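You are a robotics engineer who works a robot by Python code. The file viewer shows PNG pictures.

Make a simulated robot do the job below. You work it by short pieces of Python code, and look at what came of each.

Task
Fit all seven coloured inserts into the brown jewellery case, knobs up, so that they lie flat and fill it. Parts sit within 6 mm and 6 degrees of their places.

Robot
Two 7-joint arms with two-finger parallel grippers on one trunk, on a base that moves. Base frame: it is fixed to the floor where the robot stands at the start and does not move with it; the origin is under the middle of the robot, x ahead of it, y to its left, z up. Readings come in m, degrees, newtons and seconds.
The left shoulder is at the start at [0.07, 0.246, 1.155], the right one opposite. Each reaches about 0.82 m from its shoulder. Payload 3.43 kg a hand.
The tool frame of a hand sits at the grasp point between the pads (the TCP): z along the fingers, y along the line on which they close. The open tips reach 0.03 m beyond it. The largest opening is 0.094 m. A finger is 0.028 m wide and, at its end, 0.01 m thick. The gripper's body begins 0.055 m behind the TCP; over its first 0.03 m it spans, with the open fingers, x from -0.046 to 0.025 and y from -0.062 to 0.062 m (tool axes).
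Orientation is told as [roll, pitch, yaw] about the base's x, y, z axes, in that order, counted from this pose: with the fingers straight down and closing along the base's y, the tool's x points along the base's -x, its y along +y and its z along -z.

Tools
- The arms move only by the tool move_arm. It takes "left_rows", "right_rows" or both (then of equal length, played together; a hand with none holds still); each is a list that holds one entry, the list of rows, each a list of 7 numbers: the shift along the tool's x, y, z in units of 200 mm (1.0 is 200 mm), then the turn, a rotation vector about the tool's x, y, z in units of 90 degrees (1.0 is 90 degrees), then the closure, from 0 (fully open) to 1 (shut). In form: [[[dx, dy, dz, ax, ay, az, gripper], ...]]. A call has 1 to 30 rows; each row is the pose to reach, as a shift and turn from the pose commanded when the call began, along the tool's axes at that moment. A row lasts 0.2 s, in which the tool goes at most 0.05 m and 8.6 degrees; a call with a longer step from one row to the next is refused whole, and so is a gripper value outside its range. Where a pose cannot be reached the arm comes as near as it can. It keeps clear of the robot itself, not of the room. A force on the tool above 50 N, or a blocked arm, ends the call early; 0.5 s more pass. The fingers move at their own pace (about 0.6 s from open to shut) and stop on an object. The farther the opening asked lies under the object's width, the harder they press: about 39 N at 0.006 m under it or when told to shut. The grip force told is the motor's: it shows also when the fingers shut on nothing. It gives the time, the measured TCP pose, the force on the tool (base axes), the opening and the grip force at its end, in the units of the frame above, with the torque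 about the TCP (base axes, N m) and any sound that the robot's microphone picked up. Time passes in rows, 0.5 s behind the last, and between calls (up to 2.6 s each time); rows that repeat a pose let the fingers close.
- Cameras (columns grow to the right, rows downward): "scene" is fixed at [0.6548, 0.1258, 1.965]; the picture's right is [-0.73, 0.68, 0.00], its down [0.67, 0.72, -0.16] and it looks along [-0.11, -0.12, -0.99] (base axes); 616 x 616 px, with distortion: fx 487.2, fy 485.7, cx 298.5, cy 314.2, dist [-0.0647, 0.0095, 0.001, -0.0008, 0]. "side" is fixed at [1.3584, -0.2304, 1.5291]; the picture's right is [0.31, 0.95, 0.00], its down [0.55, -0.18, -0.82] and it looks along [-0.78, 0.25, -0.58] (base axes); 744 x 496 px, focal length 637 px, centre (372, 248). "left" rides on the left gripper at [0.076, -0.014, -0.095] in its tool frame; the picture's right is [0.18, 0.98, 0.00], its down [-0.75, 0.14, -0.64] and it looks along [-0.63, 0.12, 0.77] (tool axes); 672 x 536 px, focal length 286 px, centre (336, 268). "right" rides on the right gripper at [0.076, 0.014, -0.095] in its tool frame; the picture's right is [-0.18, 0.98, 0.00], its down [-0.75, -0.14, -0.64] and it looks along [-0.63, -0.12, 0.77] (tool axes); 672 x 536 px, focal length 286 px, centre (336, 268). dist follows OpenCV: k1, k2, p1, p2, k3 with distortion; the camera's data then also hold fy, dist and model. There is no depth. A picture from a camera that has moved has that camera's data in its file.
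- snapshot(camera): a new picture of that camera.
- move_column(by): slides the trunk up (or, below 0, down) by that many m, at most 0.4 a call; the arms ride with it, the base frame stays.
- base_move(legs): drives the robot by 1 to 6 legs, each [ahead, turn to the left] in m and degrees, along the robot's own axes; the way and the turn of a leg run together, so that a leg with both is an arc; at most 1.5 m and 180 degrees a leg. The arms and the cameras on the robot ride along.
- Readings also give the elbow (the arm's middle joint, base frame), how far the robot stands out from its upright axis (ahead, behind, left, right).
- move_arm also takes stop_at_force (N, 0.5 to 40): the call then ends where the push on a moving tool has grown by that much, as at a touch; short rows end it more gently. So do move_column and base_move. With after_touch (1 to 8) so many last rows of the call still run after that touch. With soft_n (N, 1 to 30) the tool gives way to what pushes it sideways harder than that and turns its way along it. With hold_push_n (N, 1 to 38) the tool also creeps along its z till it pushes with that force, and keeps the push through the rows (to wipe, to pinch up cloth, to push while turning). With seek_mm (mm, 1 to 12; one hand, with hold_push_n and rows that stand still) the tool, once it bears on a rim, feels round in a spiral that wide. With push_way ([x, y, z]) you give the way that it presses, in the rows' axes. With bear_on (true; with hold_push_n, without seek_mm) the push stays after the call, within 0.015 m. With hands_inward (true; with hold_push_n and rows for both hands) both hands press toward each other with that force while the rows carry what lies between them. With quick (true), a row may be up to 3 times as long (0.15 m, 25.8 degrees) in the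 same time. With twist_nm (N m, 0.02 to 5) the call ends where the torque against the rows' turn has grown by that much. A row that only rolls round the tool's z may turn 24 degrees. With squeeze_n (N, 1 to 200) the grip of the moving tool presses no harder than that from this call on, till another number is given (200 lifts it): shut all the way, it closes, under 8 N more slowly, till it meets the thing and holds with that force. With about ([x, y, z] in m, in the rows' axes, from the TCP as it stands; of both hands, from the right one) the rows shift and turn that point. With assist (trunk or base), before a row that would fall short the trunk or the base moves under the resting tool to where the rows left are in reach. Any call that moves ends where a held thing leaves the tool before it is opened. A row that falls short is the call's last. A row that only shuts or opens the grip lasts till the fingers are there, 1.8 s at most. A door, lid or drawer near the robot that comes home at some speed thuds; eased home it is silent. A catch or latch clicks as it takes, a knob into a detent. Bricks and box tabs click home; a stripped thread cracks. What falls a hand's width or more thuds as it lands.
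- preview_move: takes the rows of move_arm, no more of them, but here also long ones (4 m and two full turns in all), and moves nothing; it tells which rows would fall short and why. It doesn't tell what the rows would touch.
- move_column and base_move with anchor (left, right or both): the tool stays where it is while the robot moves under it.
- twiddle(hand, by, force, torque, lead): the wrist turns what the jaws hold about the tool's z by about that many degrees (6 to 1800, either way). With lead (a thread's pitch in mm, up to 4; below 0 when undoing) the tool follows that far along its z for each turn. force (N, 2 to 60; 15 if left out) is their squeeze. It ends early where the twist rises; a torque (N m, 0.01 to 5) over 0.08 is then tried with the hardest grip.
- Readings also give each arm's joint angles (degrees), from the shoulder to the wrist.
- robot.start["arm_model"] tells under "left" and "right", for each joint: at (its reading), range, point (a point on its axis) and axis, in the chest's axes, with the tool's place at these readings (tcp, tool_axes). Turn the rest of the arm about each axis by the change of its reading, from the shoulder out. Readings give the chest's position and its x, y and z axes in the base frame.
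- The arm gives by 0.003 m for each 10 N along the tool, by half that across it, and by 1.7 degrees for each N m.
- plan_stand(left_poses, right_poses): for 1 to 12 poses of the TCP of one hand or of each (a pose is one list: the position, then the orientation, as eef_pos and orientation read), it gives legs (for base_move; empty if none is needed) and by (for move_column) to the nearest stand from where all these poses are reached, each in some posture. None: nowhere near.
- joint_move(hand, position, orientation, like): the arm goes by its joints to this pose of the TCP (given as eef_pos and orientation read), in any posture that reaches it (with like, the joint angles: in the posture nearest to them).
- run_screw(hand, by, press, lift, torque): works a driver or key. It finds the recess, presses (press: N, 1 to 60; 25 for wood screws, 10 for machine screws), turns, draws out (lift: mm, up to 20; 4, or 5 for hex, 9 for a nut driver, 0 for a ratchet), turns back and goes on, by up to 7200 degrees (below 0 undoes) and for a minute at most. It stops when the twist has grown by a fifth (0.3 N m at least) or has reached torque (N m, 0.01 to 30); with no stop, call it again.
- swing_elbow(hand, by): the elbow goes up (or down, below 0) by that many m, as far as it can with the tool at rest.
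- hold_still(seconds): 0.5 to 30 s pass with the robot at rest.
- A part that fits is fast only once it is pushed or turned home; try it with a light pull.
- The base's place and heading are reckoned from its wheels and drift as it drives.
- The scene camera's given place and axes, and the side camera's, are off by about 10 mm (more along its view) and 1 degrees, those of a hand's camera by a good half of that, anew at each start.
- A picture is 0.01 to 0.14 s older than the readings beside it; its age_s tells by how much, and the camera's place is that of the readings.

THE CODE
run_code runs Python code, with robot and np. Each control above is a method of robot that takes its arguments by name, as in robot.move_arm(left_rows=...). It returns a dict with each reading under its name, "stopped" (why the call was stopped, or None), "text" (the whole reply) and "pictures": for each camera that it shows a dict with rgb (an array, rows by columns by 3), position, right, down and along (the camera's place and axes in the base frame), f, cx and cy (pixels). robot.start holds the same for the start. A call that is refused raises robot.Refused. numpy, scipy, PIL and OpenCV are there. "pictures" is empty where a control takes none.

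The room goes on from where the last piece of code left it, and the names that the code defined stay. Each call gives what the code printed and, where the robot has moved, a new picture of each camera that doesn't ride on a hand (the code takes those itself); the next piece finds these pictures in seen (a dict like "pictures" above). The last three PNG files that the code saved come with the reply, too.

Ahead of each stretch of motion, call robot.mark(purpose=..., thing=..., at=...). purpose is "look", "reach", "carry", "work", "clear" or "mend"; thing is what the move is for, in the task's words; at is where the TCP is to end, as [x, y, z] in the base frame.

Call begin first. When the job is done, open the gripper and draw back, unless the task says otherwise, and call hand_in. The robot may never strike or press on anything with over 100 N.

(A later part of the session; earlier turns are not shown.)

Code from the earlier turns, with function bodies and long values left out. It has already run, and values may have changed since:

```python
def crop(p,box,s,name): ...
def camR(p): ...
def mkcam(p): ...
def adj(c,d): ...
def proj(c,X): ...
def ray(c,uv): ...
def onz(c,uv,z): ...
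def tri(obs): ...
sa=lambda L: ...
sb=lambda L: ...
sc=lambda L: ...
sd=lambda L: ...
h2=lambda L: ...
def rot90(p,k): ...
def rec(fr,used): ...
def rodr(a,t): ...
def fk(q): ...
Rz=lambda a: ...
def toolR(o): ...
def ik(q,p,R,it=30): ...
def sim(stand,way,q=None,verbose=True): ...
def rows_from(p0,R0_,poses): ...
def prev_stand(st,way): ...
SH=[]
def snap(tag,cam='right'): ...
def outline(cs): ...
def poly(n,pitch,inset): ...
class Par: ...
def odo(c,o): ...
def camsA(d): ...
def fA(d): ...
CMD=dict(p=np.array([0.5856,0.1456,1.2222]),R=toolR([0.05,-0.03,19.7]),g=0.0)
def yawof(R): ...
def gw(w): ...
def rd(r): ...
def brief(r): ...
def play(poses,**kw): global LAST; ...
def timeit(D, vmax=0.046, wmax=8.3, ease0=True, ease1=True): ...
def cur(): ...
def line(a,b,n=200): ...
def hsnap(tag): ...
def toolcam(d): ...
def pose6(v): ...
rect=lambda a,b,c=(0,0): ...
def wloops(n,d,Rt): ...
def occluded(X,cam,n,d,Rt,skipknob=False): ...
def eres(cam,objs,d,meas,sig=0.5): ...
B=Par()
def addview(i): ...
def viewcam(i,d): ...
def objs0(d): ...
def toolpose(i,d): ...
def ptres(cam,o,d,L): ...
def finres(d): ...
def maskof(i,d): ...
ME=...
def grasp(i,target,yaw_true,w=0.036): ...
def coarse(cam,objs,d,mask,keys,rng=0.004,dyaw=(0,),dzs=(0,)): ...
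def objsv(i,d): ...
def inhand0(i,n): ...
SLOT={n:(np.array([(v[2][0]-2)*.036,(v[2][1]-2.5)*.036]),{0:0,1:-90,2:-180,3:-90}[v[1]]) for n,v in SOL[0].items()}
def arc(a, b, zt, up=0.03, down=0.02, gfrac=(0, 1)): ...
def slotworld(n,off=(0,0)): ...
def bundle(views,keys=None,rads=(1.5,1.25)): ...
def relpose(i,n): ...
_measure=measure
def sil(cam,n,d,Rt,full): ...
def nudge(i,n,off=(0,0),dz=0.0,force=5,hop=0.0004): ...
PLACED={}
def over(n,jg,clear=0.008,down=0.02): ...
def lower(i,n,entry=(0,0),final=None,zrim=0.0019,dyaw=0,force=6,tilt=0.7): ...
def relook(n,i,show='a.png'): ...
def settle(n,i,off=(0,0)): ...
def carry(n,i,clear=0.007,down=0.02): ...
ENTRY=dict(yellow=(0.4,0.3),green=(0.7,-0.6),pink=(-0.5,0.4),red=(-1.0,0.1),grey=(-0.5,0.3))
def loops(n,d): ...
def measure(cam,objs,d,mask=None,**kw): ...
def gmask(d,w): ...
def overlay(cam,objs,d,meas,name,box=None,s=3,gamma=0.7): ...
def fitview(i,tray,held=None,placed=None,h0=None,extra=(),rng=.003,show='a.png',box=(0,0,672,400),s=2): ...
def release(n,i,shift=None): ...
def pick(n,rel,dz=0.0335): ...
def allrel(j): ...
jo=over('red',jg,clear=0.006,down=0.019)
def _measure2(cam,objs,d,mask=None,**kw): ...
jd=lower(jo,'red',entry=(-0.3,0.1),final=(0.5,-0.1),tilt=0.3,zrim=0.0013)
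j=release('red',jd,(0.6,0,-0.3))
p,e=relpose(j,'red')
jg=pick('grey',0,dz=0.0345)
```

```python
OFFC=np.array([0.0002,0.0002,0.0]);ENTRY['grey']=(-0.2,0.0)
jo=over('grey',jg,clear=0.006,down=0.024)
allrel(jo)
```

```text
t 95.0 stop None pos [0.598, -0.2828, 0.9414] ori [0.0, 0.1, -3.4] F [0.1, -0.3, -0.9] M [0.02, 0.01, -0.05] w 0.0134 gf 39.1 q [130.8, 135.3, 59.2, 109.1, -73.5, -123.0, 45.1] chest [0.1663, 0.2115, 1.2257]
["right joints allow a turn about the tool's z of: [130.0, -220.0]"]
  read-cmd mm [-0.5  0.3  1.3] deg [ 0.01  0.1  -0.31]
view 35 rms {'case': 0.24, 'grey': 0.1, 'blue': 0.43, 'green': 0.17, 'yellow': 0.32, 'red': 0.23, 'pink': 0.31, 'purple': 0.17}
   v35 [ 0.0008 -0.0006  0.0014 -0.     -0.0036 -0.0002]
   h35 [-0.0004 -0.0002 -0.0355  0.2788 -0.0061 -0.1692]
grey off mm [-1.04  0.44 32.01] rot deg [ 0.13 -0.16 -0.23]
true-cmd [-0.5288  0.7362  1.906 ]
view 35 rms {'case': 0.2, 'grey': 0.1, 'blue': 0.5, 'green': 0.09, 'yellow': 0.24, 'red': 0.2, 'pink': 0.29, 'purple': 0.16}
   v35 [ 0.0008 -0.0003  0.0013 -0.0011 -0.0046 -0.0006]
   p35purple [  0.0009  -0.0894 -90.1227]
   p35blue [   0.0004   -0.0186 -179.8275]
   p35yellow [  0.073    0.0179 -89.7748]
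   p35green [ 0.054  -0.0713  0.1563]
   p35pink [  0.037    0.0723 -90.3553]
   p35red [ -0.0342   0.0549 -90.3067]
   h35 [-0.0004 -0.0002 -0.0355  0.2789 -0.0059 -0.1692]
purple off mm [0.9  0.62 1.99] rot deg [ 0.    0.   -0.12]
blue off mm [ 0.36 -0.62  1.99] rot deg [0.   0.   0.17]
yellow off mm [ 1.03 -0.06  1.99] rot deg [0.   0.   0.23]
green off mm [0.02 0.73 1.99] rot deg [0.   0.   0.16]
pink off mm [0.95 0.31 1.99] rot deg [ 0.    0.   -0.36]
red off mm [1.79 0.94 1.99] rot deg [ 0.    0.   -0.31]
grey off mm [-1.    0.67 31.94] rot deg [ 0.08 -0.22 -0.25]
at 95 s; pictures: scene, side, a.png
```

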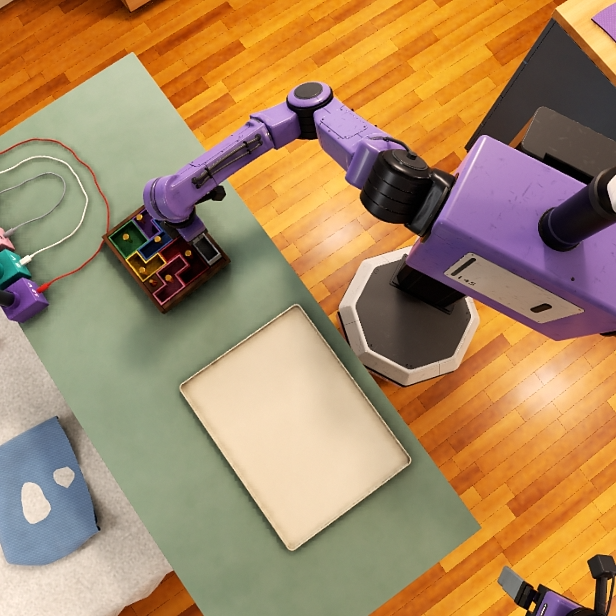

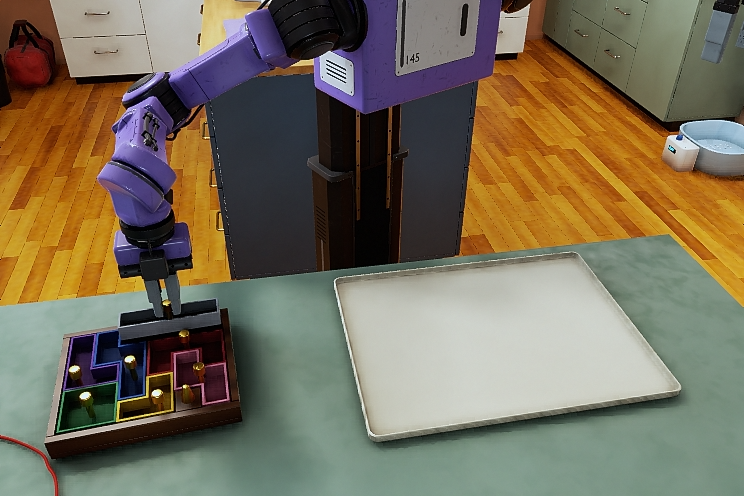

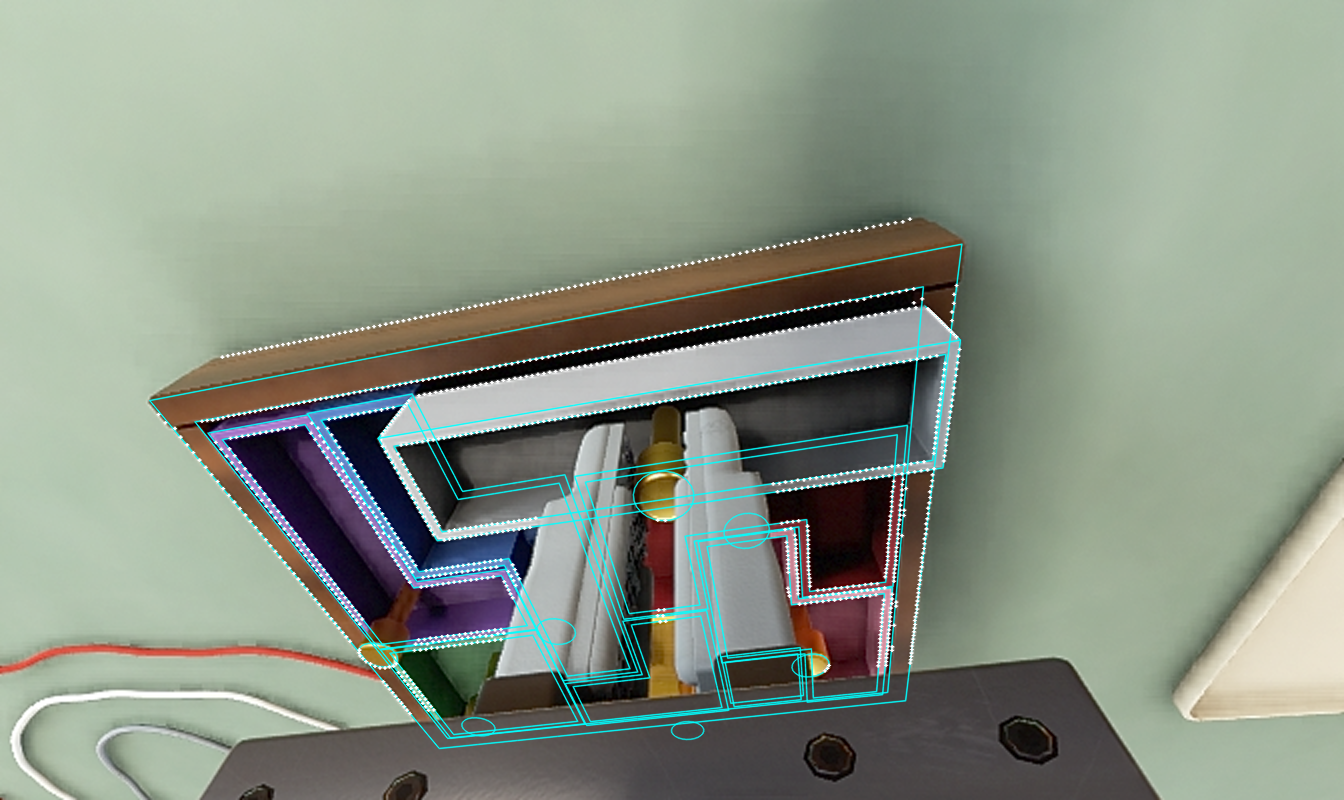

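```python
jd=lower(jo,'grey',entry=(-0.1,0.0),final=(0.0,-0.2),tilt=0.0,zrim=0.0020,dyaw=-0.05);allrel(jd)
```

```text
grey off mm [-1.    0.67 31.94] rot deg [ 0.08 -0.22 -0.25]
t 96.8 stop None pos [0.6006, -0.2842, 0.911] ori [0.0, 0.0, -2.9] F [0.4, -1.0, 0.6] M [-0.06, -0.05, 0.01] w 0.0134 gf 38.8 q [130.1, 134.8, 55.0, 106.5, -78.8, -115.0, 39.9] chest [0.1661, 0.2116, 1.2254]
["right joints allow a turn about the tool's z of: [130.0, -210.0]"]
  read-cmd mm [ 1.1 -0.1  0.8] deg [ 0.    0.   -0.01]
view 36 rms {'case': 0.2, 'grey': 0.12, 'blue': 0.54, 'green': 0.13, 'yellow': 0.24, 'red': 0.24, 'pink': 0.25, 'purple': 0.2}
   v36 [-0.0006 -0.0011  0.0001  0.0007 -0.004  -0.    ]
   h36 [-0.0005 -0.0003 -0.0354  0.3204  0.0633 -0.0704]
grey off mm [ 1.66 -0.8   1.93] rot deg [ 0.21 -0.18  0.27]
true-cmd [1.1108 0.3244 1.7058]
view 36 rms {'case': 0.17, 'grey': 0.12, 'blue': 0.26, 'green': 0.13, 'yellow': 0.1, 'red': 0.16, 'pink': 0.2, 'purple': 0.19}
   v36 [-0.0005 -0.001  -0.0001 -0.0009 -0.0037 -0.0004]
   p36purple [  0.0008  -0.0894 -90.1921]
   p36blue [   0.0008   -0.0182 -179.8067]
   p36yellow [  0.0731   0.0179 -89.7756]
   p36green [ 0.0541 -0.0713  0.194 ]
   p36pink [  0.0369   0.0723 -90.2629]
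   p36red [ -0.0343   0.0548 -90.3045]
   h36 [-0.0005 -0.0003 -0.0354  0.3399  0.1121 -0.0183]
purple off mm [0.85 0.58 1.99] rot deg [ 0.    0.   -0.19]
blue off mm [ 0.84 -0.25  1.99] rot deg [0.   0.   0.19]
yellow off mm [ 1.12 -0.06  1.99] rot deg [0.   0.   0.22]
green off mm [0.08 0.73 1.99] rot deg [0.   0.   0.19]
pink off mm [0.88 0.27 1.99] rot deg [ 0.    0.   -0.26]
red off mm [1.7  0.77 1.99] rot deg [ 0.   0.  -0.3]
grey off mm [ 1.77 -0.73  1.77] rot deg [ 0.17 -0.12  0.27]
at 97 s; pictures: scene, side, a.png
```

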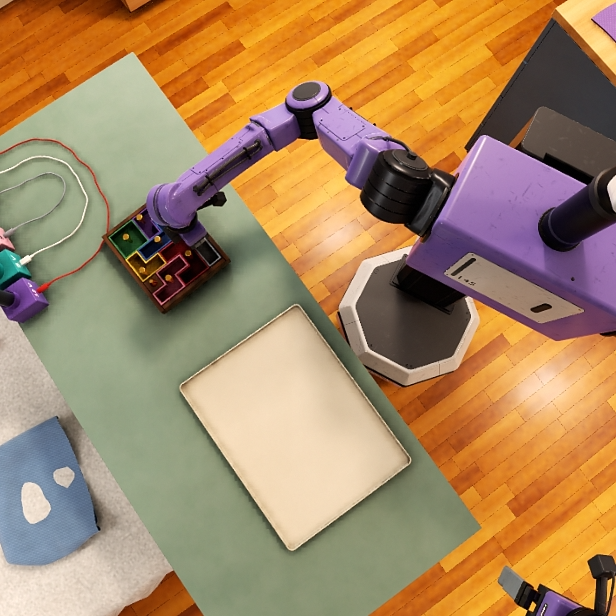

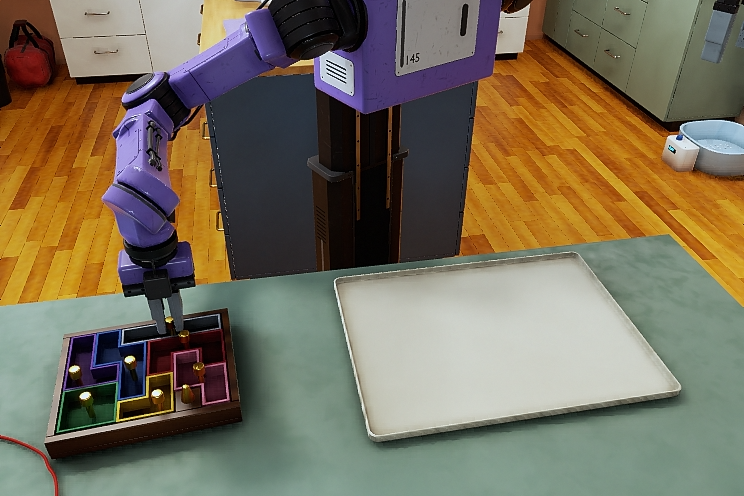

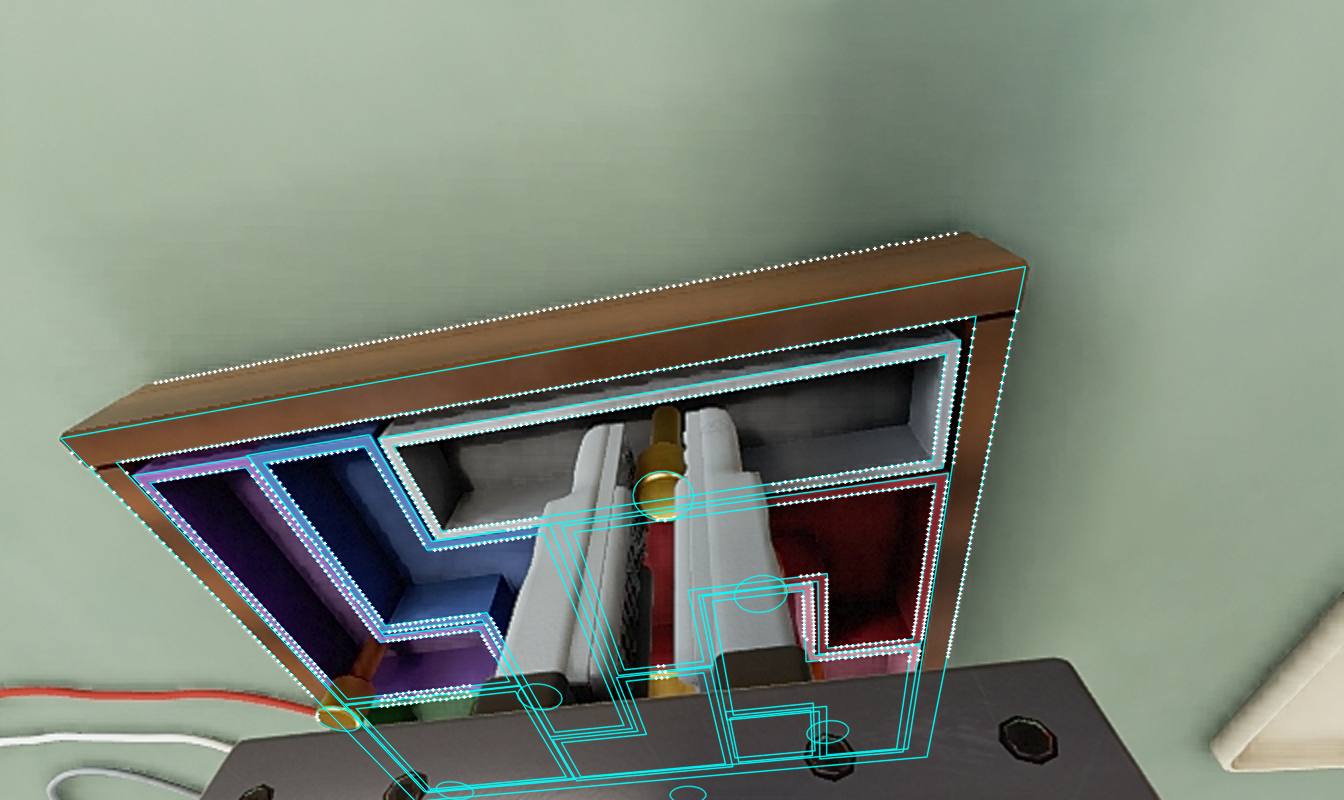

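```python
p,e=relpose(jd,'grey');B.add('pgrey',[p[0],p[1],np.degrees(e[2])],[.002,.002,2]);PLACED['grey']='pgrey'
end=np.array([0.66,-0.13,1.08]);robot.mark(purpose='clear',thing='grey insert',at=[float(v) for v in end])
a=cur();g=gw(.025);a[4]=g;s=np.linspace(0,1,150)[:,None];b0=a+[0,0,.035,0,0];b1=a+[0,0,.12,0,0];b2=np.r_[end,a[3],0.0]
D=np.r_[line(a,b0,40),(1-s)**2*b0+2*s*(1-s)*b1+s**2*b2]
play([(CMD['p'].copy(),CMD['R'].copy(),g)]+timeit(D))
c=hsnap('final');j=len(SH)-1
fitview(j,[],None,PLACED,show=None);allrel(j)
crop(c,(0,0,400,330),3,'a.png')
crop(snap('final_side','side'),(30,290,260,470),5,'b.png')
```

```text
grey off mm [ 1.77 -0.73  1.77] rot deg [ 0.17 -0.12  0.27]
t 99.5 stop None pos [0.6576, -0.1328, 1.0791] ori [-0.3, 0.1, -3.0] F [0.3, 0.4, -0.7] M [0.04, -0.02, -0.02] w 0.0937 gf 0.0 q [113.8, 106.4, 77.5, 118.9, -45.0, -128.4, 81.7] chest [0.1661, 0.2117, 1.2256]
["right joints allow a turn about the tool's z of: [90.0, -280.0]"]
  read-cmd mm [-2.4 -2.8 -0.9] deg [-0.29  0.12 -0.11]
view 37 rms {'case': 0.13, 'grey': 0.22, 'blue': 0.53, 'green': 0.14, 'yellow': 0.09, 'red': 0.28, 'pink': 0.22, 'purple': 0.22}
   v37 [ 0.0002  0.0016 -0.0001 -0.0021 -0.0015  0.002 ]
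view 37 rms {'case': 0.09, 'grey': 0.14, 'blue': 0.35, 'green': 0.09, 'yellow': 0.06, 'red': 0.25, 'pink': 0.17, 'purple': 0.15}
   v37 [ 0.0005  0.0012  0.0006 -0.0002 -0.0002  0.0016]
   p37purple [  0.0007  -0.0894 -90.0396]
   p37blue [   0.0013   -0.019  -179.746 ]
   p37yellow [  0.0731   0.0179 -89.7589]
   p37green [ 0.0541 -0.0711  0.1631]
   p37pink [  0.037    0.0719 -90.2645]
   p37red [ -0.0339   0.0544 -90.1152]
   p37grey [-0.0702  0.0353  0.1648]
purple off mm [0.7  0.65 1.99] rot deg [ 0.    0.   -0.04]
blue off mm [ 1.33 -0.95  1.99] rot deg [0.   0.   0.25]
yellow off mm [ 1.12 -0.13  1.99] rot deg [0.   0.   0.24]
green off mm [0.1  0.88 1.99] rot deg [0.   0.   0.16]
pink off mm [ 1.04 -0.13  1.99] rot deg [ 0.    0.   -0.26]
red off mm [2.06 0.44 1.99] rot deg [ 0.    0.   -0.12]
grey off mm [ 1.77 -0.72  1.99] rot deg [0.   0.   0.16]
at 99 s; pictures: scene, side, a.png, b.png
```

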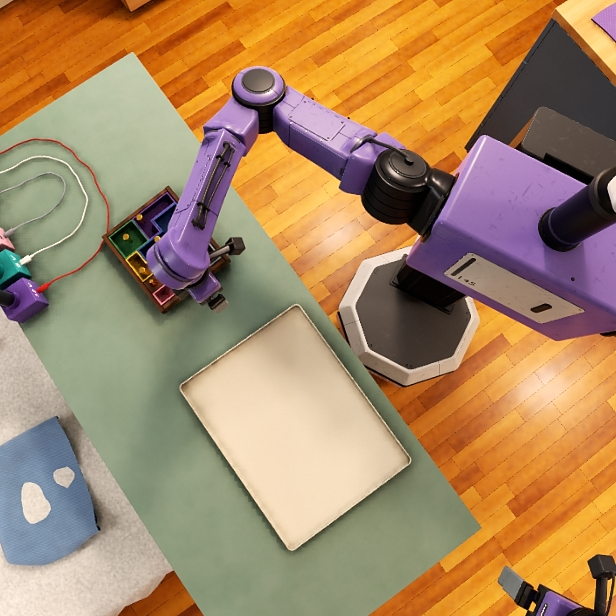

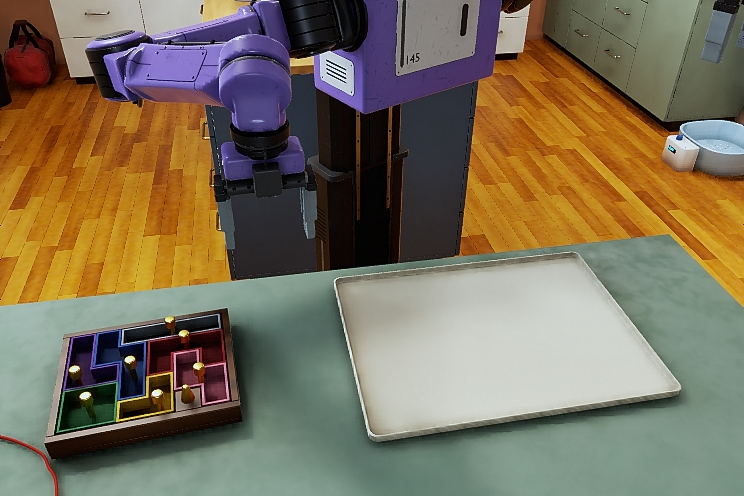

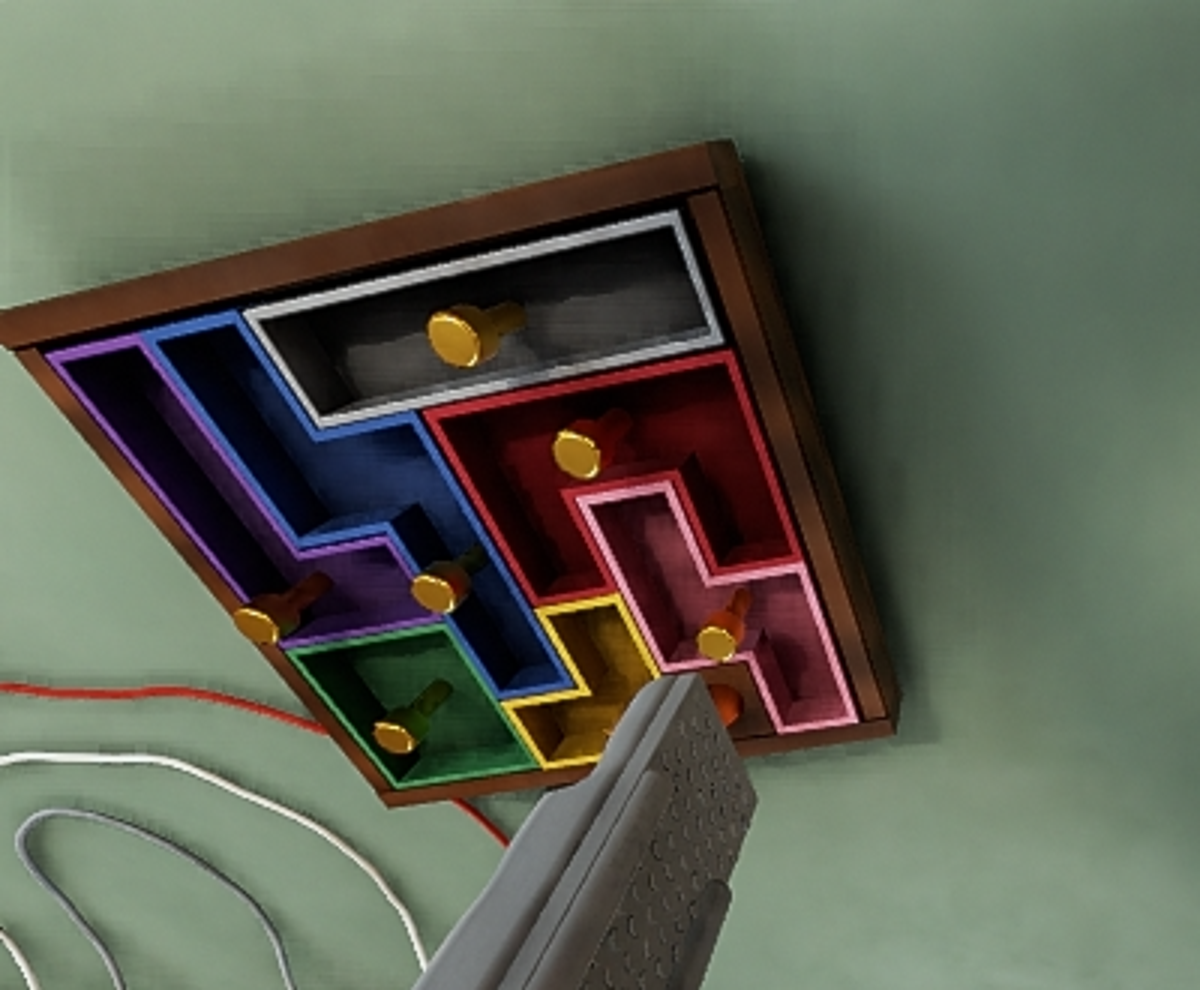

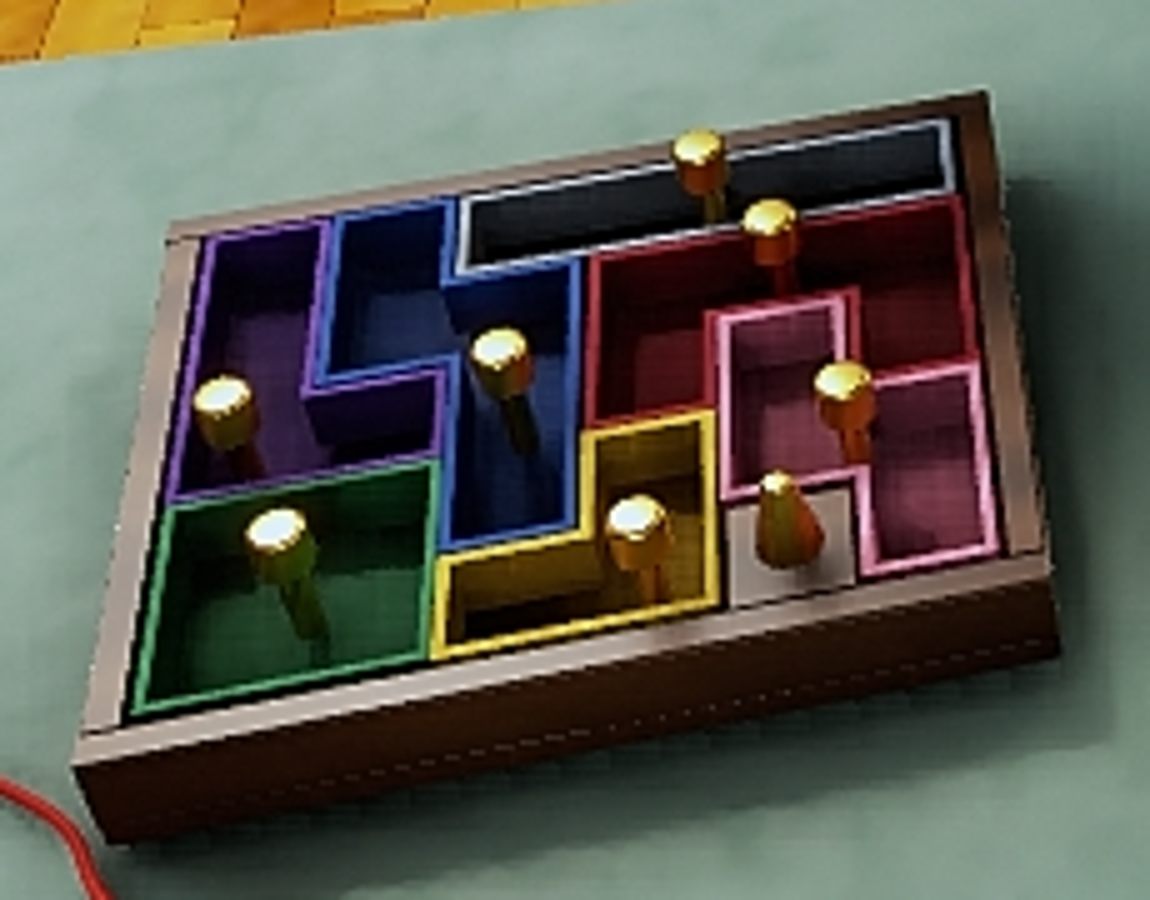

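Request:
hand_in()

```text
Handed in.
```

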